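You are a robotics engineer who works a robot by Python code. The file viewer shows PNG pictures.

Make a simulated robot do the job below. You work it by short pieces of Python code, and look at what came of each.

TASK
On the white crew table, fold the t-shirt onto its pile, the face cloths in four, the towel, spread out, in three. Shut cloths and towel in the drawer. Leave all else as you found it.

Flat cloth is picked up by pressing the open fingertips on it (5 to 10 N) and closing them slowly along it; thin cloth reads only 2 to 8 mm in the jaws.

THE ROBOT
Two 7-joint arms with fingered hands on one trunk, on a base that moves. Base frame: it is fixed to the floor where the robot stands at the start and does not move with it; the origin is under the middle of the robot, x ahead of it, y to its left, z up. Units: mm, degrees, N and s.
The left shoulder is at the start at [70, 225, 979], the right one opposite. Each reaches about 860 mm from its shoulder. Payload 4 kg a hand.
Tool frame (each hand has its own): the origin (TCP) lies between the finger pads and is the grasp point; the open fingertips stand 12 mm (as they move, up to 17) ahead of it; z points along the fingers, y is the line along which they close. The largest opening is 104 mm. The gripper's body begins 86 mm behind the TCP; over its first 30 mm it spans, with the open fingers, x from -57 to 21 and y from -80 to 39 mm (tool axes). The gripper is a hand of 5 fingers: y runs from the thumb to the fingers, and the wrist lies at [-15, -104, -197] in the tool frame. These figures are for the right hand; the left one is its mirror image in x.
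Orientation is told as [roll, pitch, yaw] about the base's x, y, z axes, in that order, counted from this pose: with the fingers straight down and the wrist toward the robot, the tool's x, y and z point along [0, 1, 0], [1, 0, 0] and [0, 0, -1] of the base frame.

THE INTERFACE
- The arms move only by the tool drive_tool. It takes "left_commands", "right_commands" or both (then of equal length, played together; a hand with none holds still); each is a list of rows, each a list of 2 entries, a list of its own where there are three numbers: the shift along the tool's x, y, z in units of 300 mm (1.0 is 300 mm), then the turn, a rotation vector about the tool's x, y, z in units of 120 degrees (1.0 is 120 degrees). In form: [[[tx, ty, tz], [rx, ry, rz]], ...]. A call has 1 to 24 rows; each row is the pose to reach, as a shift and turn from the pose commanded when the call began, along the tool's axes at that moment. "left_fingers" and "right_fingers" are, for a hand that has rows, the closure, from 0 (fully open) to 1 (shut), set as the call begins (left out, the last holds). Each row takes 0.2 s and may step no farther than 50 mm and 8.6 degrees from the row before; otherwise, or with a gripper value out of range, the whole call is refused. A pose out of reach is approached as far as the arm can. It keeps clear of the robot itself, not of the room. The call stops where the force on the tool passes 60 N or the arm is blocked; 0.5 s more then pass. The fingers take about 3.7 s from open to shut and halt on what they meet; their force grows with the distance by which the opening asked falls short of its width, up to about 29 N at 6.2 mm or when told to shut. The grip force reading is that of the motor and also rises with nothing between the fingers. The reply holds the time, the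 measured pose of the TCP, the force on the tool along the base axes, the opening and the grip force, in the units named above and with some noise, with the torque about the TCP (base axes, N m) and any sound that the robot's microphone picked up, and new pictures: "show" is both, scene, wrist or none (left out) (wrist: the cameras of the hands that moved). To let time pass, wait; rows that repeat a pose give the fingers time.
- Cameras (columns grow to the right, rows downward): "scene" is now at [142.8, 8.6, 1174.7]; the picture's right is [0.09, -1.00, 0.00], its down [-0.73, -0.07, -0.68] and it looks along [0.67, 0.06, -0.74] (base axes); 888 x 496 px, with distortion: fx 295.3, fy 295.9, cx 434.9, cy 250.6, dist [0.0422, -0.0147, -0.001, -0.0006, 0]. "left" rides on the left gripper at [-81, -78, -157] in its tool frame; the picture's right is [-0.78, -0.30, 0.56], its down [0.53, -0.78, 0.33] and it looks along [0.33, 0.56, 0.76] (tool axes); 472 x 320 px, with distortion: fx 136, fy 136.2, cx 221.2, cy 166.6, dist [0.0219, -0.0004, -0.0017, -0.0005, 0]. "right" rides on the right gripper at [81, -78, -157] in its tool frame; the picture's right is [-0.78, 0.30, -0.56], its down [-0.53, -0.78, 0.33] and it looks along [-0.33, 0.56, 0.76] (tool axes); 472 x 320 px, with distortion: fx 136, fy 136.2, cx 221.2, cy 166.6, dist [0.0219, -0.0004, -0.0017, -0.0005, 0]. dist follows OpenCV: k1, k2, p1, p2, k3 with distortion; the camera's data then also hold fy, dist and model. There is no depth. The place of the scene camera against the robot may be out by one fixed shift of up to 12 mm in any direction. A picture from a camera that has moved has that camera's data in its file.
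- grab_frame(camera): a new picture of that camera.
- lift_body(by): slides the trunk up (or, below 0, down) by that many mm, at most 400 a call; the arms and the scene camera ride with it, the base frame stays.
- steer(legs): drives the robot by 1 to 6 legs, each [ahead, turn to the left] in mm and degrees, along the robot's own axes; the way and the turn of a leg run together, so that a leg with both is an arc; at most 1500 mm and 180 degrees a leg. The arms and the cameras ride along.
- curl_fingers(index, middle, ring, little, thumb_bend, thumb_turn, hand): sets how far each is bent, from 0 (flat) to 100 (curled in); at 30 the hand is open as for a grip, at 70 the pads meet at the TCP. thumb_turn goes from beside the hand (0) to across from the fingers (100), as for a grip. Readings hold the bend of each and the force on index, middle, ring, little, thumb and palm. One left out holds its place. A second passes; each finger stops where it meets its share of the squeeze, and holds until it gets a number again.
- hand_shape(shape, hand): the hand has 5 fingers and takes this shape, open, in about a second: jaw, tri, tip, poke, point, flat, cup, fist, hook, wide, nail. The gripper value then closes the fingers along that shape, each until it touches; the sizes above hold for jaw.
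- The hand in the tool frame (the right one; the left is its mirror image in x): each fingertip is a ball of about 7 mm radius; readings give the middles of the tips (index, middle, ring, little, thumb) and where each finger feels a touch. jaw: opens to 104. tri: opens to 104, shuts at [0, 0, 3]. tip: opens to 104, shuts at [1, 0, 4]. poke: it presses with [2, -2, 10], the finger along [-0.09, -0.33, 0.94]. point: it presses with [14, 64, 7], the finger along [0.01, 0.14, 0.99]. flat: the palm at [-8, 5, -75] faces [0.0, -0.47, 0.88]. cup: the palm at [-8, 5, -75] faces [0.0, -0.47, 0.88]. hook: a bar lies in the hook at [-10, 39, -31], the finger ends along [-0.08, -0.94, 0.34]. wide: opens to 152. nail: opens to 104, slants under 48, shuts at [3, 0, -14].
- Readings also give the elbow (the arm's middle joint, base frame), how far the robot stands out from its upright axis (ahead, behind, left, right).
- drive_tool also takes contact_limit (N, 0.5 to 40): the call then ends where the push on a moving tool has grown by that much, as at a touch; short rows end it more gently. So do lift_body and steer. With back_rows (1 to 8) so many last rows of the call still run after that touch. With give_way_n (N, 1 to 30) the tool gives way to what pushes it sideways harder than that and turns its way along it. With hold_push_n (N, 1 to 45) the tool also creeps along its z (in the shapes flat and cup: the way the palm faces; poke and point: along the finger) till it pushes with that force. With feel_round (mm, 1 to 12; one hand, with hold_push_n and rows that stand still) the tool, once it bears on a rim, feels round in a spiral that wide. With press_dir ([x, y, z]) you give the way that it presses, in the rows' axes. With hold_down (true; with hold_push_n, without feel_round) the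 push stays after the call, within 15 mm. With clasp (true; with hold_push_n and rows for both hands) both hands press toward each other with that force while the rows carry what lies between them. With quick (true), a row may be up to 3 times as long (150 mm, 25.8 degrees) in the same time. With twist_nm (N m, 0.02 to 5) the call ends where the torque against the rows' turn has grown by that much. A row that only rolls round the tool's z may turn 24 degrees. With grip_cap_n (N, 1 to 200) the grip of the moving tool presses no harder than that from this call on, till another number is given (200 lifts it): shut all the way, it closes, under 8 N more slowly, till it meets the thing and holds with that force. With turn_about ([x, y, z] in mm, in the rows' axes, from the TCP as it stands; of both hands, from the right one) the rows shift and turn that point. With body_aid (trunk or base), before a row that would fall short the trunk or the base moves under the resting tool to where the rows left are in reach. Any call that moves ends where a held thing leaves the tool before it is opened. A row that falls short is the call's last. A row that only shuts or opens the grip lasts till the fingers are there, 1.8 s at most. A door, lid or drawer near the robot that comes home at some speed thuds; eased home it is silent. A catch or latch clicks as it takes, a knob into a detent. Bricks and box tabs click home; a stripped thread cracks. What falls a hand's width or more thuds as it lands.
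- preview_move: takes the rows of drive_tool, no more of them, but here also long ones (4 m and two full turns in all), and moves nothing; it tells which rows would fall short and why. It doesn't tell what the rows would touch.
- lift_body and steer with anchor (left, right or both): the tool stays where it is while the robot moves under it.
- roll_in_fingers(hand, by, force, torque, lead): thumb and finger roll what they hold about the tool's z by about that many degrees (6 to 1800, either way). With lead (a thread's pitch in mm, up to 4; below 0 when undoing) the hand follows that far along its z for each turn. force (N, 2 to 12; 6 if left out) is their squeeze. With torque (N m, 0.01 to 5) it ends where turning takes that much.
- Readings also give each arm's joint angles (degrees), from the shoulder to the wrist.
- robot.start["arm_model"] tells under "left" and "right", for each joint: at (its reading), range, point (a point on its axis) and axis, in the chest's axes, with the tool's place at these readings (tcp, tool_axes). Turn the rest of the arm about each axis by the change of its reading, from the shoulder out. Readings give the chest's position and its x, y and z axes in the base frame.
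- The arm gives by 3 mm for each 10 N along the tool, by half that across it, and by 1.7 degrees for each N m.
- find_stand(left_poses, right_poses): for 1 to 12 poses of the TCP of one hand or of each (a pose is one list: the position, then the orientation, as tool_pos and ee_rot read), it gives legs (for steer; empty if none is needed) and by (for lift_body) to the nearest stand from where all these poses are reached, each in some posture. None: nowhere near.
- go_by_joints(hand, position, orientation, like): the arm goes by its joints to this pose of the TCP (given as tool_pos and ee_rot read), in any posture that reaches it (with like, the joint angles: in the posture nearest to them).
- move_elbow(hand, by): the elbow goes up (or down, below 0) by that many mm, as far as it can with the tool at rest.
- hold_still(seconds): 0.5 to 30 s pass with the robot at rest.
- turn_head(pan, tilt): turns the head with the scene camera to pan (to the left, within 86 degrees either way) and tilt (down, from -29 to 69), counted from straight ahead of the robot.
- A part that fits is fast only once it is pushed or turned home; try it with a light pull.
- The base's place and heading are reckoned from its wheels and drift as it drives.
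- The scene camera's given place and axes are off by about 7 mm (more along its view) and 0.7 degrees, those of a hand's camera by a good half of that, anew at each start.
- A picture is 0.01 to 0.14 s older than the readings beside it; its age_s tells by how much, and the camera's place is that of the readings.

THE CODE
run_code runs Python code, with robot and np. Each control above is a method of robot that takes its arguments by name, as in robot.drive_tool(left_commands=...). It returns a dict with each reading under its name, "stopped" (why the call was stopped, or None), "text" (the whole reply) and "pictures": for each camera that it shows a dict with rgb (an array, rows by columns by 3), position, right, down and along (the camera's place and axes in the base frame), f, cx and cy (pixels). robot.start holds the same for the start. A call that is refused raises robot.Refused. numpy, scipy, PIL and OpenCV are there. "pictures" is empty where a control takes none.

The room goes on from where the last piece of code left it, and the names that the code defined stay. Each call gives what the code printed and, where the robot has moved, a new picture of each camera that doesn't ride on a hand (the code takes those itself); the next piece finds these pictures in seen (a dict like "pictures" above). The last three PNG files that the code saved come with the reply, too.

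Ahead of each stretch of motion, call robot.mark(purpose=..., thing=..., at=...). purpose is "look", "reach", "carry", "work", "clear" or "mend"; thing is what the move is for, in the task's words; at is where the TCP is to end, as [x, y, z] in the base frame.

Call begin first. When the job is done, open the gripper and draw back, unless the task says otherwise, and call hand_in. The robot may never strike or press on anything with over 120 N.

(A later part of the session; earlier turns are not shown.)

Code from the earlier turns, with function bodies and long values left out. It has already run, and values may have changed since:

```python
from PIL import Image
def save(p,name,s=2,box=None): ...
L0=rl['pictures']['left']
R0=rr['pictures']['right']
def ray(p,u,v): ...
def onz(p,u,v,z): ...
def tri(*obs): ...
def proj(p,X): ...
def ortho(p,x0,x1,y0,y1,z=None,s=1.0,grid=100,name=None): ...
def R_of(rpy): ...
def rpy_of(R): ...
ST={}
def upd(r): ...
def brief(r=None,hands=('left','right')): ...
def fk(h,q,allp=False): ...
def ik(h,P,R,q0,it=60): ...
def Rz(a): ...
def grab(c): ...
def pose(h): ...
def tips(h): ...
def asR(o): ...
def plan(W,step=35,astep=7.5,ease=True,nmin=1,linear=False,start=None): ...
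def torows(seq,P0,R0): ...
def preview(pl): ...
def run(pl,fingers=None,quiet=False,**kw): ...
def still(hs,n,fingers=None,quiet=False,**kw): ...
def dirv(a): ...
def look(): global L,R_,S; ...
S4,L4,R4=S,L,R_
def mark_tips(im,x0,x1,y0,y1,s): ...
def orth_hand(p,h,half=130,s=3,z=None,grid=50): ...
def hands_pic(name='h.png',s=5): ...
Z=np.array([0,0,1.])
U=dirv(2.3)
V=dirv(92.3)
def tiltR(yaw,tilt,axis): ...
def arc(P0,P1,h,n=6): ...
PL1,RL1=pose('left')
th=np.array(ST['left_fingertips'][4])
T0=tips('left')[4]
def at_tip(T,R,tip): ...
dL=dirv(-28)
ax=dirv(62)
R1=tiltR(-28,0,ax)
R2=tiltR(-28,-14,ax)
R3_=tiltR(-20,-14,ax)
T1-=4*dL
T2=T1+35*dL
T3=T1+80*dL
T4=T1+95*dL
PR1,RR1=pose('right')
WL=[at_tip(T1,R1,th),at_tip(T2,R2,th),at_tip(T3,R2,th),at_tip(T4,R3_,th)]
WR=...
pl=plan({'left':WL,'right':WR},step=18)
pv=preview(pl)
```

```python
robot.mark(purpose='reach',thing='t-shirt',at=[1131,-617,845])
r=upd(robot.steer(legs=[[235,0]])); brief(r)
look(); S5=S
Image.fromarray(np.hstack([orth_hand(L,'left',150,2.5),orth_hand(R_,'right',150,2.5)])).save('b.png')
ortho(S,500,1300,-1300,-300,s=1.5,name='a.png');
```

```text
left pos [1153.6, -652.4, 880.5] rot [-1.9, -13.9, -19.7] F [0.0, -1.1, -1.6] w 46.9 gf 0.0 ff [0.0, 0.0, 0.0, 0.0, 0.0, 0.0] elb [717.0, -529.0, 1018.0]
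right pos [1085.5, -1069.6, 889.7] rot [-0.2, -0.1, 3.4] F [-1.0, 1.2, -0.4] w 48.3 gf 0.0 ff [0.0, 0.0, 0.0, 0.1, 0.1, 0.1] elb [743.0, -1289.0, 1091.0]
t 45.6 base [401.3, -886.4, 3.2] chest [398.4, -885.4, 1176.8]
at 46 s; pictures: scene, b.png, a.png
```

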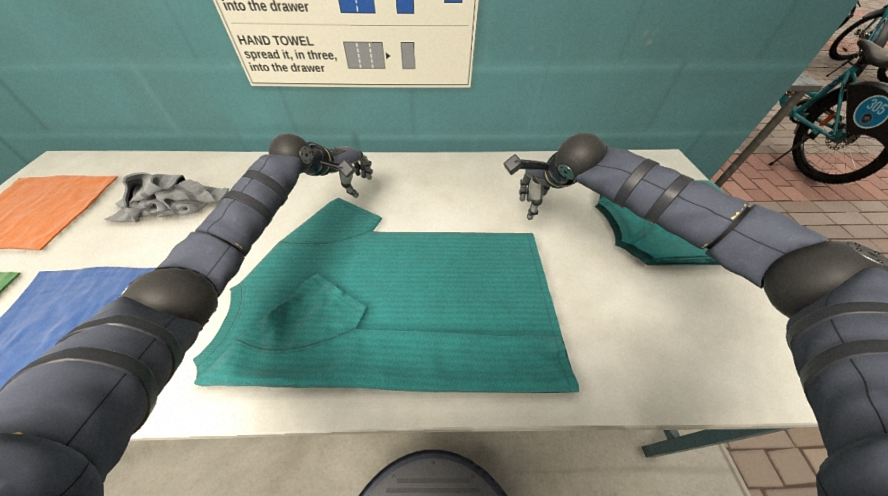

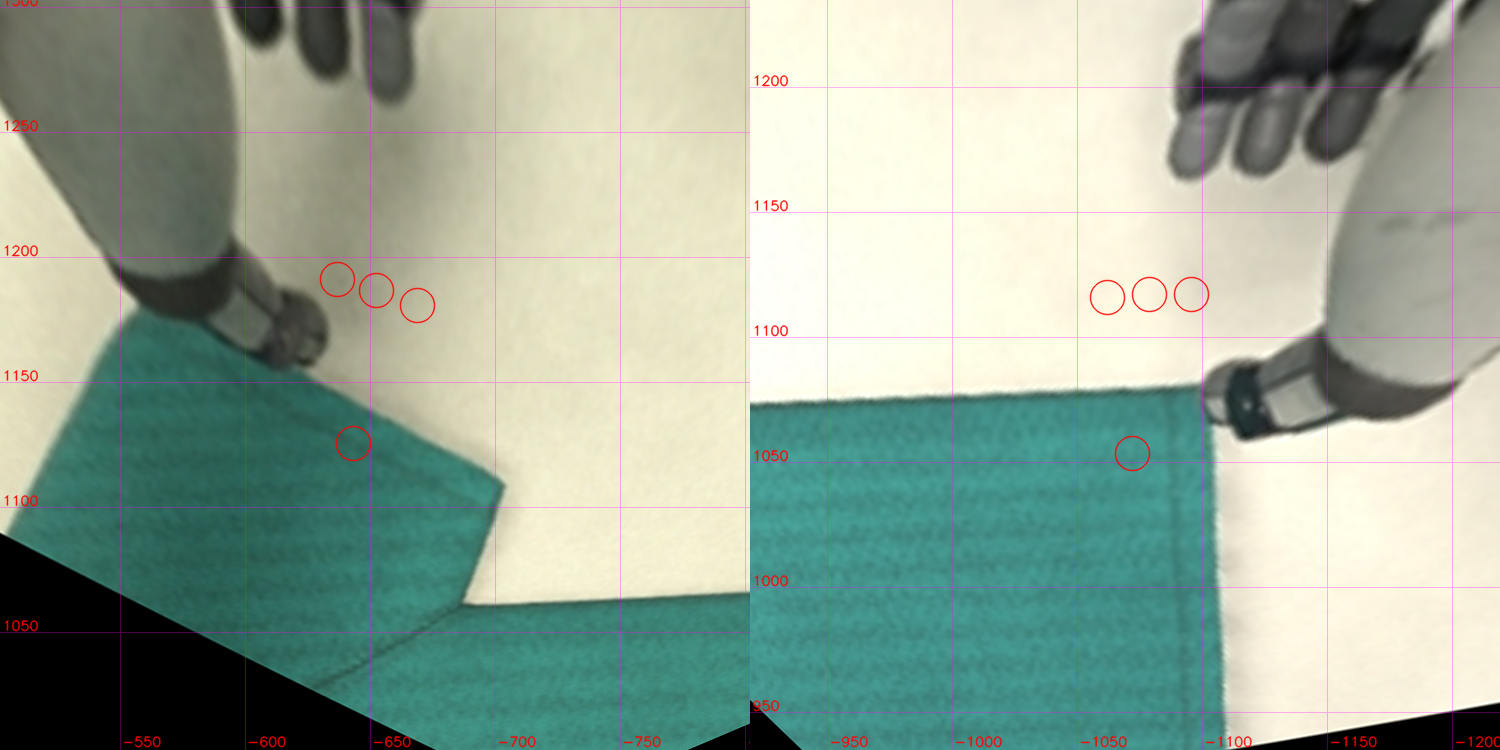

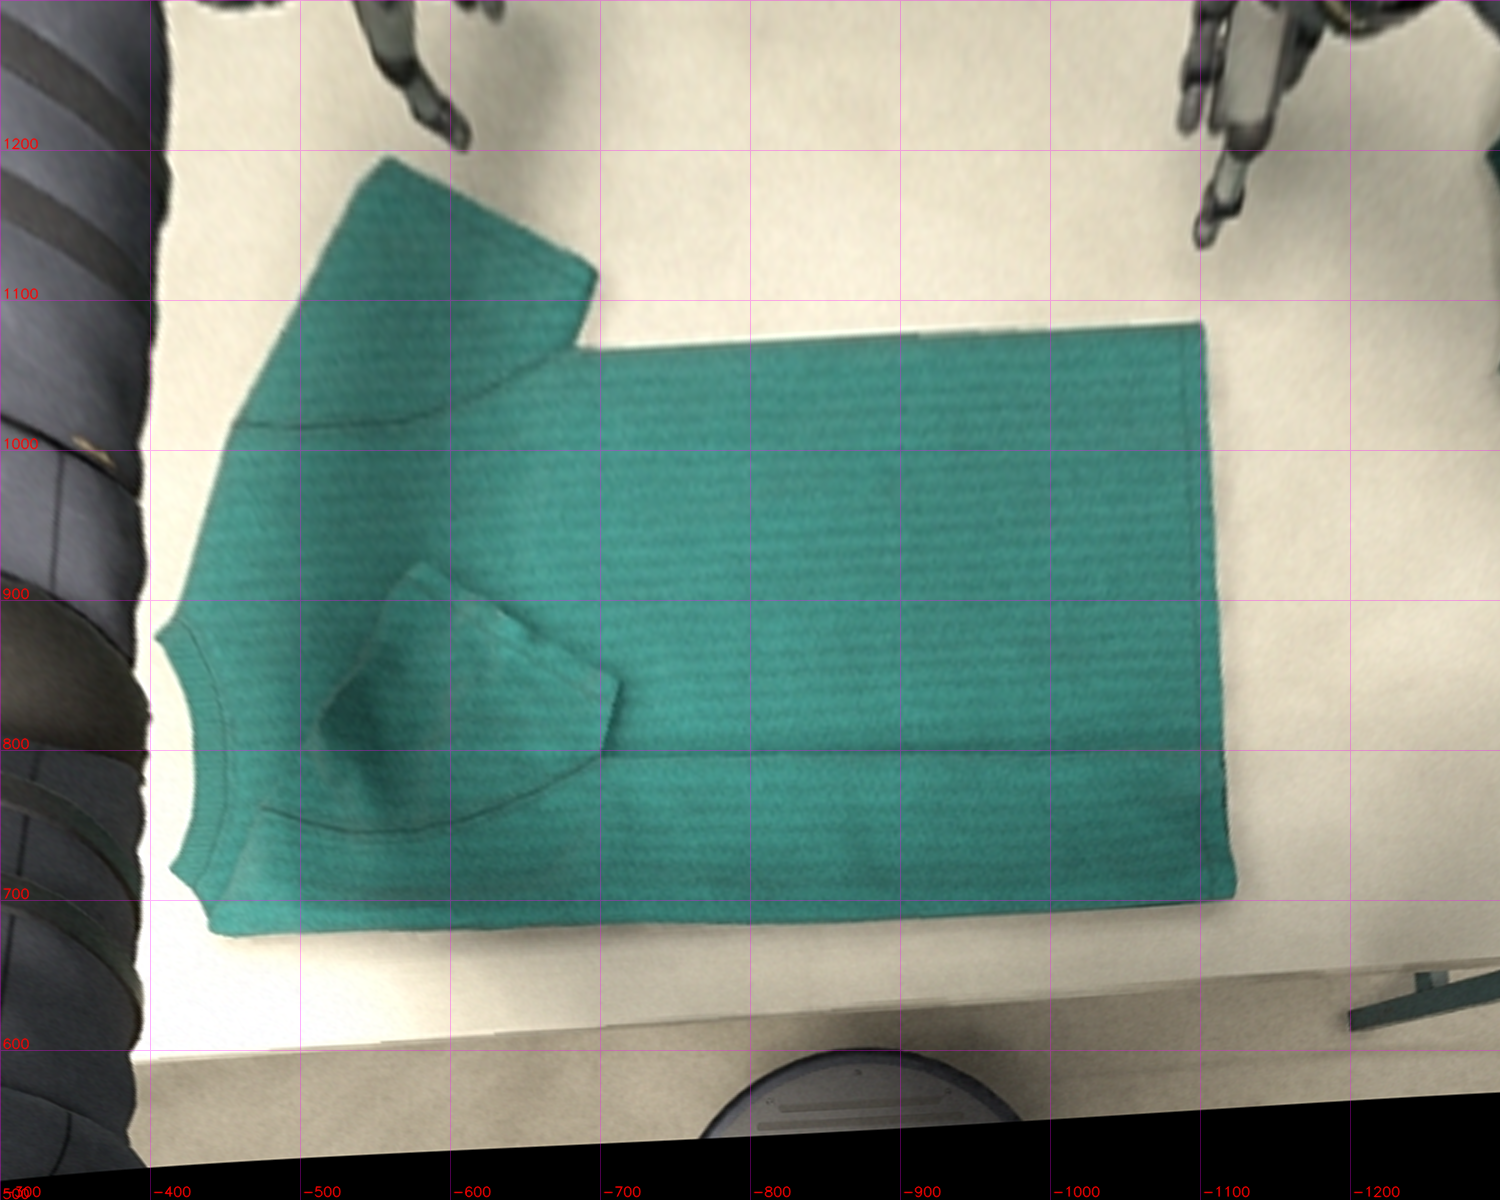

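```python
SAG={'left':0.,'right':0.}
def cpose(h):
    P,R=pose(h); return P+R[:,2]*SAG[h],R
def run(pl,fingers=None,quiet=False,**kw):
    hs=list(pl); N=len(pl[hs[0]]); nch=int(np.ceil(N/24)); b=np.linspace(0,N,nch+1).round().astype(int)
    for c in range(nch):
        a=dict(kw)
        for h in hs:
            a[h+'_commands']=torows(pl[h][b[c]:b[c+1]],*cpose(h))
            if fingers and h in fingers and c==0: a[h+'_fingers']=fingers[h]
        r=upd(robot.drive_tool(**a))
        for h in hs: SAG[h]=0.
        if r.get('stopped') or any('out of reach' in k for k in r): break
    if not quiet or r.get('stopped') or any('out of reach' in k for k in r): brief(r,hs)
    return r
def level(yaw,t=-1.5): return R_of([0,t,yaw])
def pinch(hs,slide=None,push=7,npress=6,nclose=8):
    r=still(hs,npress,hold_push_n=push,quiet=True)
    if min(ST[h+'_force'][2] for h in hs)<push*0.6: r=still(hs,4,hold_push_n=push,quiet=True)
    print('pressed',{h:(ST[h+'_tool_pos'],ST[h+'_force'],ST[h+'_grip_width']) for h in hs})
    a={}
    for h in hs:
        s=(slide or {}).get(h,0); n=max(3,int(round(ST[h+'_grip_width']/5.6)))
        a[h+'_commands']=[[[0,s*min(1,(i+1)/n)/300,0],[0,0,0]] for i in range(nclose)]
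        a[h+'_fingers']=1
    r=upd(robot.drive_tool(hold_push_n=push,**a)); brief(r,hs)
    for h in hs: SAG[h]=0.7*max(0,ST[h+'_force'][2])
    return r
pl=plan({'left':[([1126,-622,848],level(-28,-4)),([1123,-618,823],level(-29.5))],'right':[([1055,-1077,848],level(2.5)),([1051,-1078,823],level(2.5))]},step=16)
pv=preview(pl)
if 'every row' in pv['text']:
    r=run(pl,fingers={'left':.68,'right':.68},quiet=True)
    r=pinch(['left','right'],slide={'left':-15,'right':-15})
    look(); hands_pic()
    ortho(S,500,1300,-1300,-300,s=1.5,name='a.png');
```

```text
PREVIEW: every row is in reach
left fingertips at the last pose, as now bent (base frame): [[1147.0, -639.0, 819.0], [1156.0, -624.0, 819.0], [1164.0, -609.0, 822.0], [1173.0, -597.0, 835.0], [1096.0, -603.0, 819.0]]
right fingertips at the last pose, as now bent (base frame): [[1082.0, -1071.0, 820.0], [1083.0, -1088.0, 820.0], [1083.0, -1105.0, 824.0], [1086.0, -1119.0, 836.0], [1019.0, -1079.0, 819.0]]
pressed {'left': ([1123.5, -618.3, 813.6], [-1.0, 0.0, 6.7], 33.6), 'right': ([1051.6, -1077.7, 813.6], [-0.7, 0.1, 7.5], 33.8)}
   left_mean force : [1.02, -0.38, 7.97]
   right_mean force : [2.01, 0.41, 8.04]
   left joints allow a turn about the tool's z of : [20.0, -100.0]
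   right joints allow a turn about the tool's z of : [130.0, -30.0]
left pos [1111.0, -611.0, 813.7] rot [0.2, -1.8, -29.3] F [0.2, 0.4, 7.0] w 0.0 gf 29.3 ff [0.0, 0.1, 0.1, 0.0, 0.1, 0.0] elb [713.0, -524.0, 1017.0]
right pos [1037.5, -1077.6, 813.8] rot [0.0, -1.8, 2.4] F [1.1, 2.3, 6.8] w 0.0 gf 29.4 ff [0.0, 0.0, 0.1, 0.0, 0.1, 0.0] elb [711.0, -1312.0, 1058.0]
t 51.2 base [401.4, -886.4, 3.2] chest [397.1, -885.3, 1176.7]
at 52 s; pictures: scene, h.png, a.png
```

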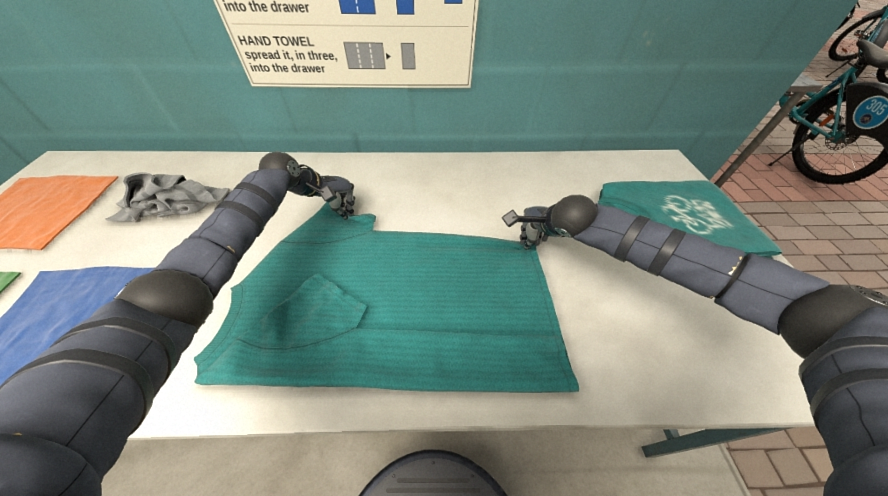

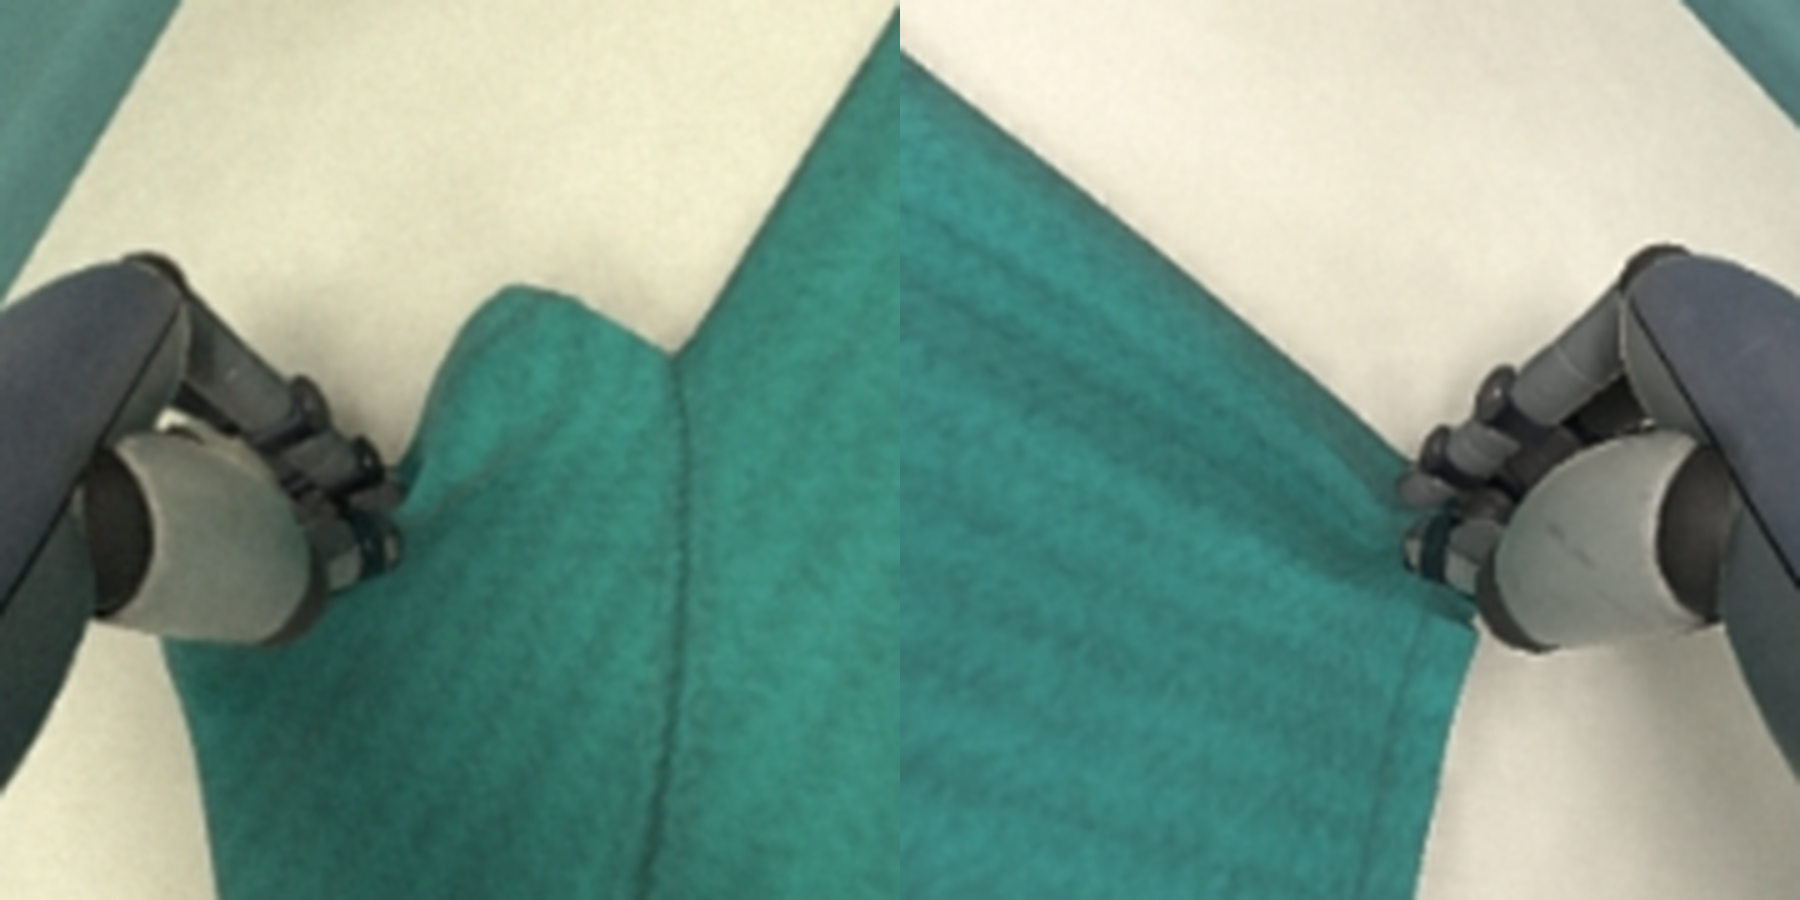

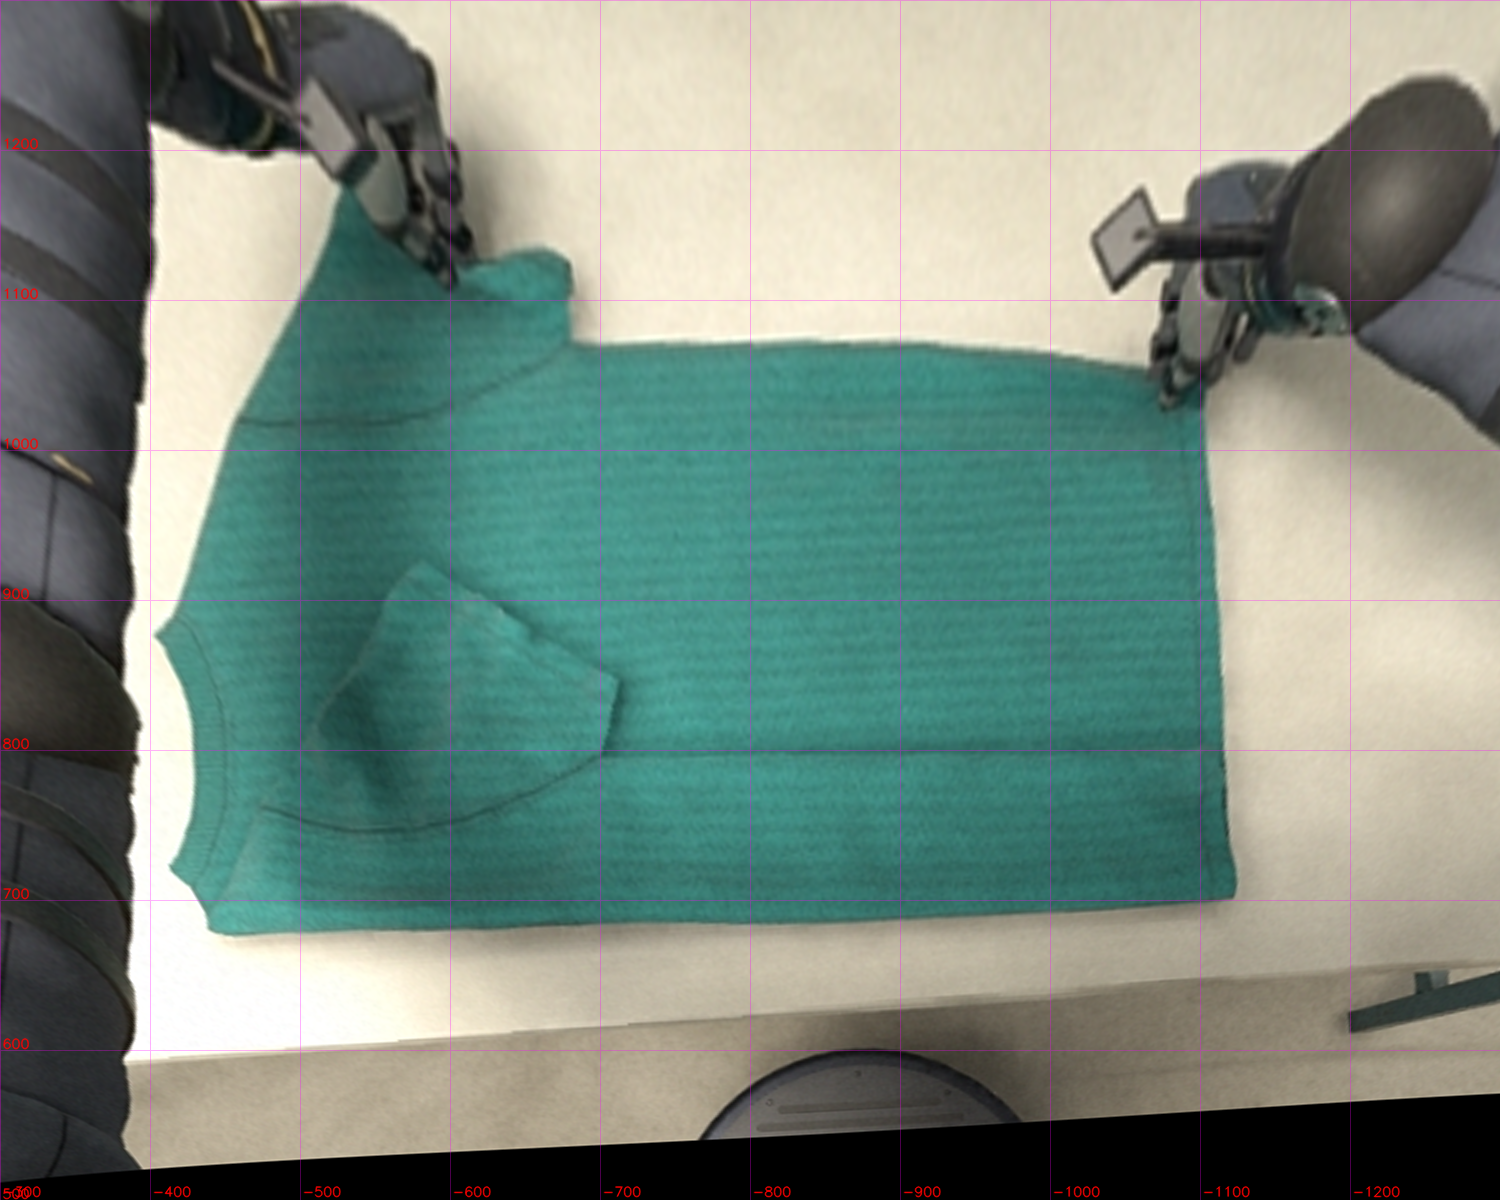

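```python
def plan2(W,**k): return plan(W,start={h:cpose(h) for h in W},**k)
PL1,_=pose('left'); PR1,_=pose('right')
PLt=np.array([820,-619,842.]); PRt=np.array([930,-1084,832.])
aL=arc(PL1,PLt,118); aR=arc(PR1,PRt,42)
WL=[(p,tiltR(-29.5+60*(i+1)/6,-2-30*(i+1)/6,V)) for i,p in enumerate(aL)]
WR=[(p,tiltR(2.5,-2-40*(i+1)/6,V)) for i,p in enumerate(aR)]
pl=plan2({'left':WL,'right':WR},step=26)
robot.mark(purpose='work',thing='t-shirt',at=PLt.tolist())
pv=preview(pl)
if 'every row' in pv['text']:
    r=run(pl); look(); hands_pic()
    ortho(S,500,1300,-1300,-300,s=1.5,name='a.png');
```

```text
PREVIEW: right hand would fall short: row 8, 9, 10, 11, 12, 13, 14, 15, 16, 17, 18 (row 8: joint 5 at its end (1 is at the shoulder); short by 10.0 mm and 3.0 degrees; another posture of the arm reaches the last pose; with body_aid the robot looks for a place from which the rows are in reach)
left fingertips at the last pose, as now bent (base frame): [[827.0, -622.0, 837.0], [821.0, -609.0, 834.0], [808.0, -594.0, 830.0], [796.0, -580.0, 838.0], [815.0, -622.0, 832.0]]
right fingertips at the last pose, as now bent (base frame): [[935.0, -1079.0, 826.0], [935.0, -1099.0, 826.0], [930.0, -1113.0, 827.0], [925.0, -1128.0, 837.0], [925.0, -1087.0, 818.0]]
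at 52 s; pictures: scene
```

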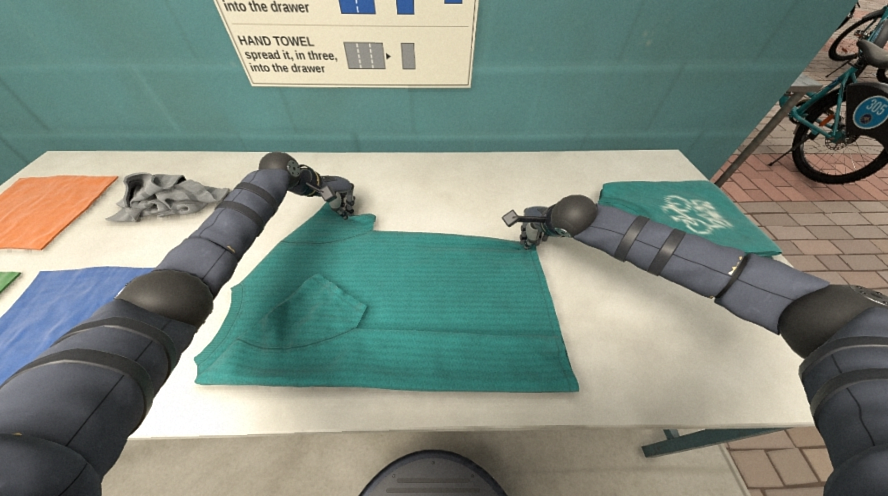

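```python
print(ST['left_joint angles'],ST['right_joint angles'])
for tl,yw in ((-30,2.5),(-22,2.5),(-15,2.5),(-30,-10),(-30,15)):
    WR=[(p,tiltR(2.5+(yw-2.5)*(i+1)/6,-2+tl*(i+1)/6,V)) for i,p in enumerate(aR)]
    pl=plan2({'left':WL,'right':WR},step=26)
    print(tl,yw,robot.preview_move(**{h+'_commands':torows(pl[h],*cpose(h)) for h in pl})['text'].split('\n')[0][:250])
```

```text
[55.9, 23.3, -39.9, 47.3, 61.7, -55.5, -28.3] [60.5, 44.8, -77.2, 90.5, -142.9, 57.0, -122.5]
-30 2.5 right hand would fall short: row 10, 11, 12, 13, 14, 15, 16, 17, 18 (row 10: joint 5 at its end (1 is at the shoulder); short by 8.0 mm and 2.0 degrees; another posture of the arm reaches the last pose; with body_aid the robot looks for a place from 
-22 2.5 right hand would fall short: row 12, 13, 14, 15, 16, 17, 18 (row 12: joint 5 at its end (1 is at the shoulder); short by 5.0 mm and 1.0 degrees; another posture of the arm reaches the last pose; with body_aid the robot looks for a place from which th
-15 2.5 right hand would fall short: row 15, 16, 17, 18 (row 15: joint 5 at its end (1 is at the shoulder); short by 7.0 mm and 1.0 degrees; another posture of the arm reaches the last pose; with body_aid the robot looks for a place from which the rows are i
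-30 -10 right hand would fall short: row 9, 10, 11, 12, 13, 14, 15, 16, 17, 18 (row 9: joint 5 at its end (1 is at the shoulder); short by 3.0 mm and 1.0 degrees; another posture of the arm reaches the last pose; with body_aid the robot looks for a place fro
-30 15 right hand would fall short: row 10, 11, 12, 13, 14, 15, 16, 17, 18 (row 10: joint 5 at its end (1 is at the shoulder); short by 3.0 mm and 1.0 degrees; another posture of the arm reaches the last pose; with body_aid the robot looks for a place from
at 52 s; pictures: scene
```

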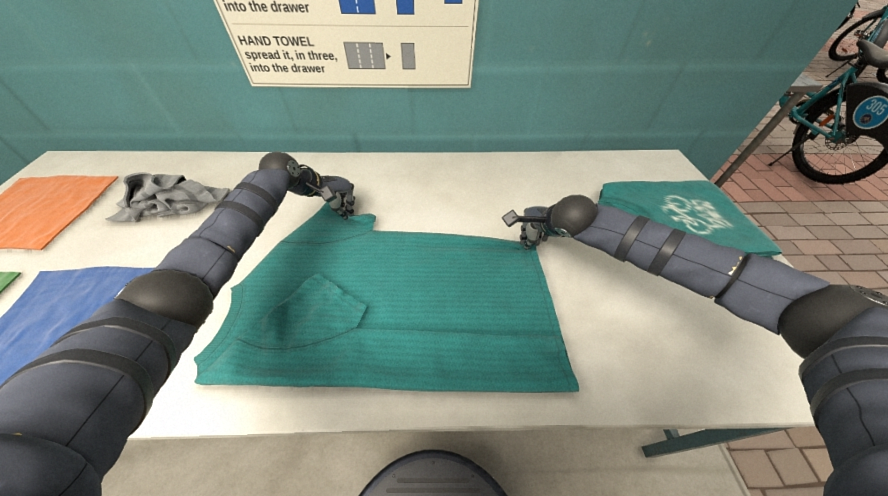

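```python
def pv_ok(pl,verbose=True):
    kw={}
    for h in pl:
        seq=pl[h]
        if len(seq)>24: seq=[seq[int(round(i))] for i in np.linspace(0,len(seq)-1,24)]
        kw[h+'_commands']=torows(seq,*cpose(h))
    t=robot.preview_move(**kw)['text']
    ok=t.startswith('every row')
    if verbose and not ok: print('PREVIEW:',' | '.join(l[:330] for l in t.split('\n') if 'fingertips at' not in l))
    return ok
for tl in (-10,-7,-4,0):
    WR=[(p,tiltR(2.5,-2+tl*(i+1)/6,V)) for i,p in enumerate(aR)]
    pl=plan2({'left':WL,'right':WR},step=26)
    if pv_ok(pl,False):
        print('tilt',tl)
        r=run(pl); look(); hands_pic()
        ortho(S,500,1300,-1300,-300,s=1.5,name='a.png'); break
print(ST['left_joint angles'],ST['right_joint angles'])
```

```text
tilt -7
   left joints allow a turn about the tool's z of : [80.0, -90.0]
   right joints allow a turn about the tool's z of : [310.0, -40.0]
left pos [819.1, -618.5, 842.7] rot [-16.4, -27.7, 34.3] F [0.0, -1.6, 0.0] w 0.0 gf 28.2 ff [0.1, 0.1, 0.0, 0.0, 0.0, 0.0] elb [408.0, -449.0, 924.0]
right pos [929.1, -1085.2, 831.1] rot [0.2, -8.6, 2.4] F [-0.8, 0.6, -0.3] w 0.0 gf 28.9 ff [0.1, 0.1, 0.1, 0.1, 0.1, 0.0] elb [645.0, -1371.0, 1066.0]
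t 56.0 base [401.4, -886.4, 3.1] chest [399.0, -885.4, 1176.8]
[-12.3, 41.2, -30.2, 135.4, -34.1, -71.7, 86.2] [51.9, 59.3, -77.7, 119.6, -161.1, 63.3, -104.7]
at 57 s; pictures: scene, h.png, a.png
```

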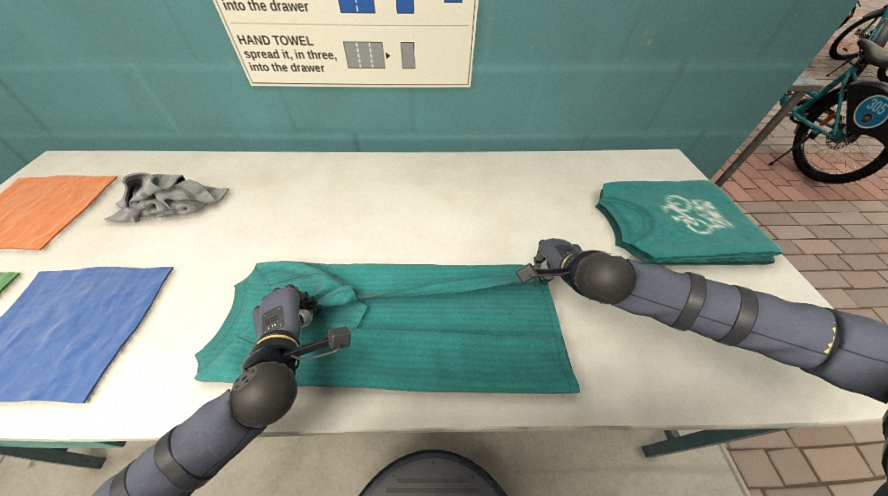

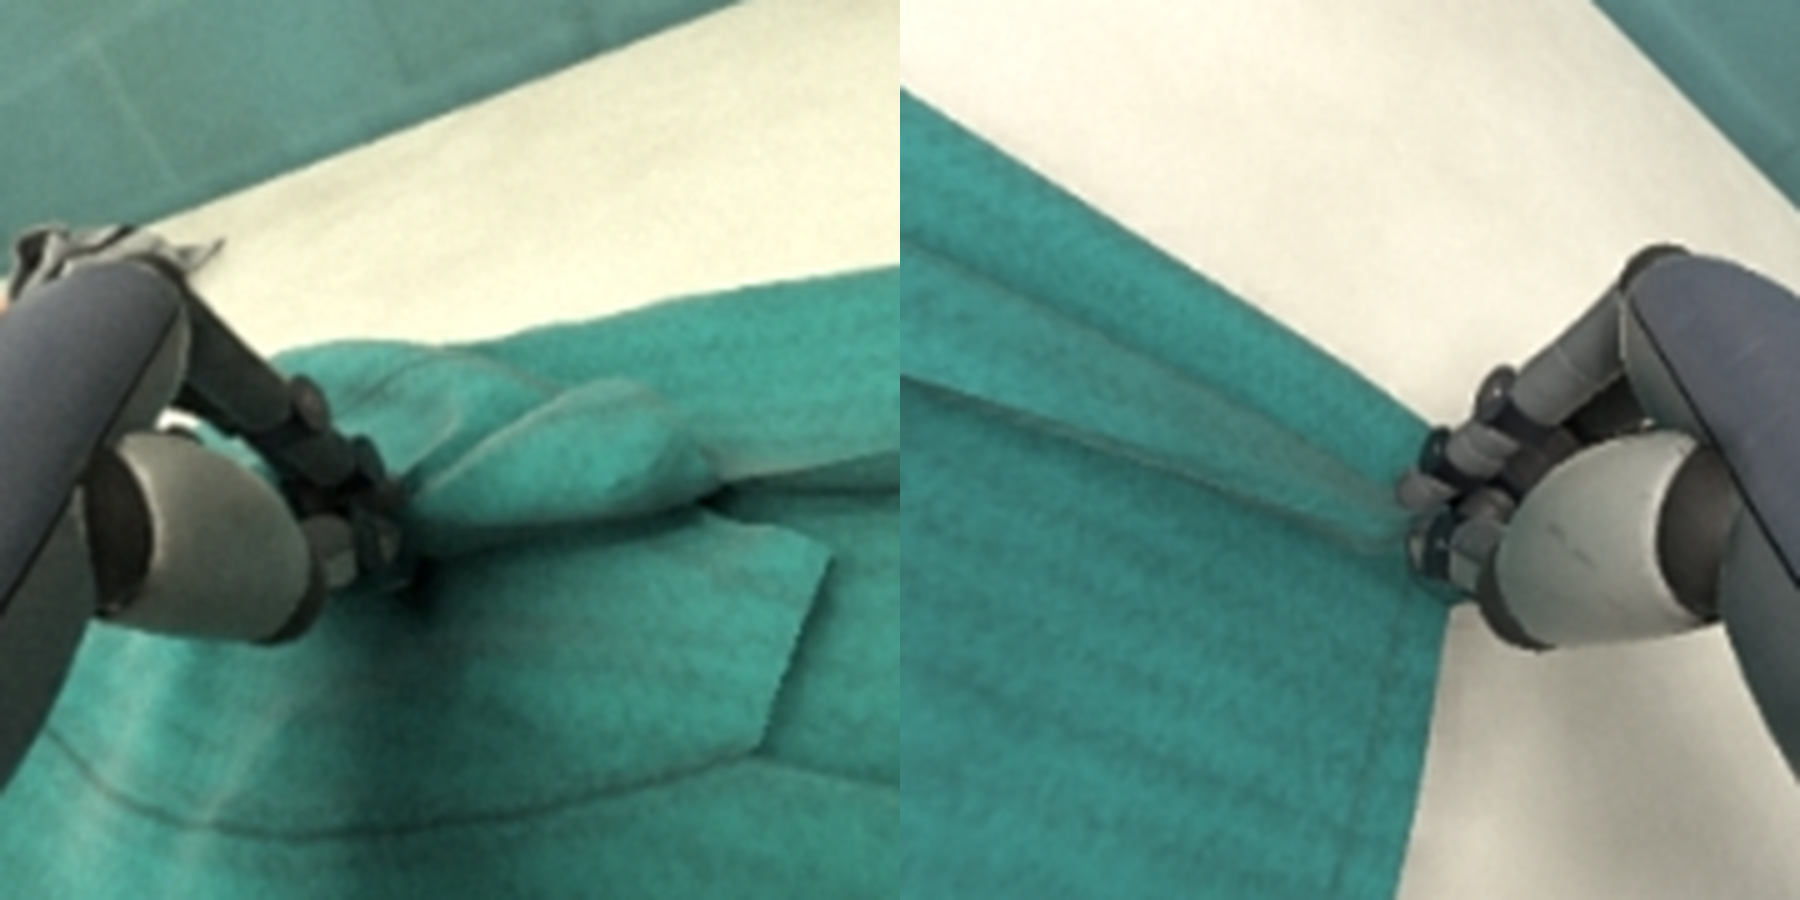

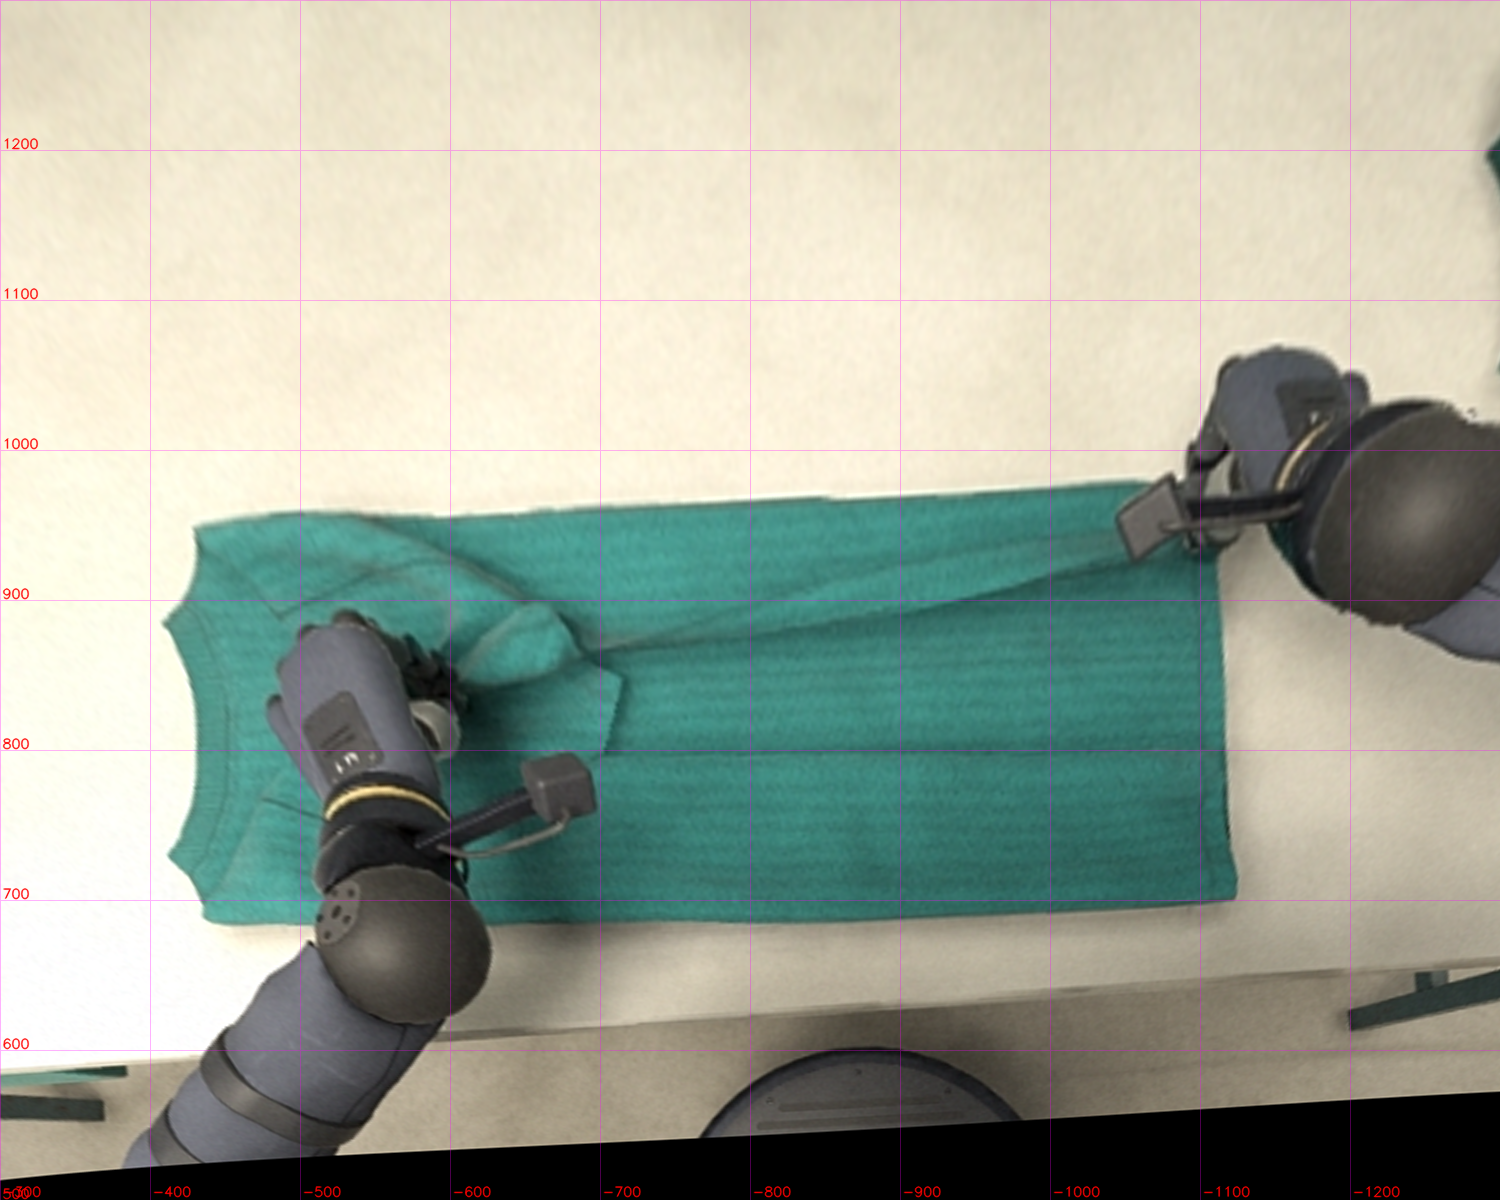

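```python
PL1,RL1=pose('left'); PR1,RR1=pose('right')
dL=dirv(32); fing={'left':np.array([2.6,31,4.4]),'right':np.array([-2.6,31,4.4])}
FL=PL1+14*dL; FR=PR1+14*U
def zz(p,z): p=np.array(p,float); p[2]=z; return p
W1={'left':[at_tip(zz(FL,838),R_of([0,2,32]),fing['left'])],'right':[at_tip(zz(FR,828),R_of([0,8,2.5]),fing['right'])]}
W2={'left':[at_tip(zz(FL-25*dL,828),R_of([0,12,32]),fing['left']),at_tip(zz(FL-70*dL,827),R_of([0,16,32]),fing['left']),at_tip(zz(FL-75*dL,880),R_of([0,16,20]),fing['left'])],
    'right':[at_tip(zz(FR-22*U,822),R_of([0,14,2.5]),fing['right']),at_tip(zz(FR-55*U,822),R_of([0,16,2.5]),fing['right']),at_tip(zz(FR-65*U,880),R_of([0,16,2.5]),fing['right'])]}
p1=plan2(W1,step=5,astep=4.5,nmin=7,ease=False)
p2=plan(W2,step=18,start={h:p1[h][-1] for h in p1})
pl={h:p1[h]+p2[h] for h in p1}; print(len(pl['left']))
robot.mark(purpose='clear',thing='t-shirt',at=W2['left'][-1][0].round().tolist())
if pv_ok(pl):
    r=run(pl,fingers={'left':.55,'right':.55}); look(); save(L,'l.png',2);save(R_,'r.png',2)
    ortho(S,500,1300,-1300,-300,s=1.5,name='a.png');
```

```text
17
   left joints allow a turn about the tool's z of : [260.0, -70.0]
   right joints allow a turn about the tool's z of : [310.0, -40.0]
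left pos [742.1, -662.0, 892.8] rot [0.3, 15.9, 20.3] F [0.0, 0.3, -0.5] w 47.1 gf 0.0 ff [0.1, 0.1, 0.0, 0.0, 0.1, 0.0] elb [564.0, -416.0, 978.0]
right pos [849.2, -1085.9, 893.4] rot [-0.2, 15.7, 2.5] F [0.6, 1.2, -2.0] w 47.6 gf 0.2 ff [0.0, 0.1, 0.1, 0.0, 0.0, 0.0] elb [657.0, -1377.0, 1106.0]
t 61.3 base [401.4, -886.4, 3.1] chest [399.2, -885.4, 1176.9]
at 61 s; pictures: scene, l.png, r.png, a.png
```

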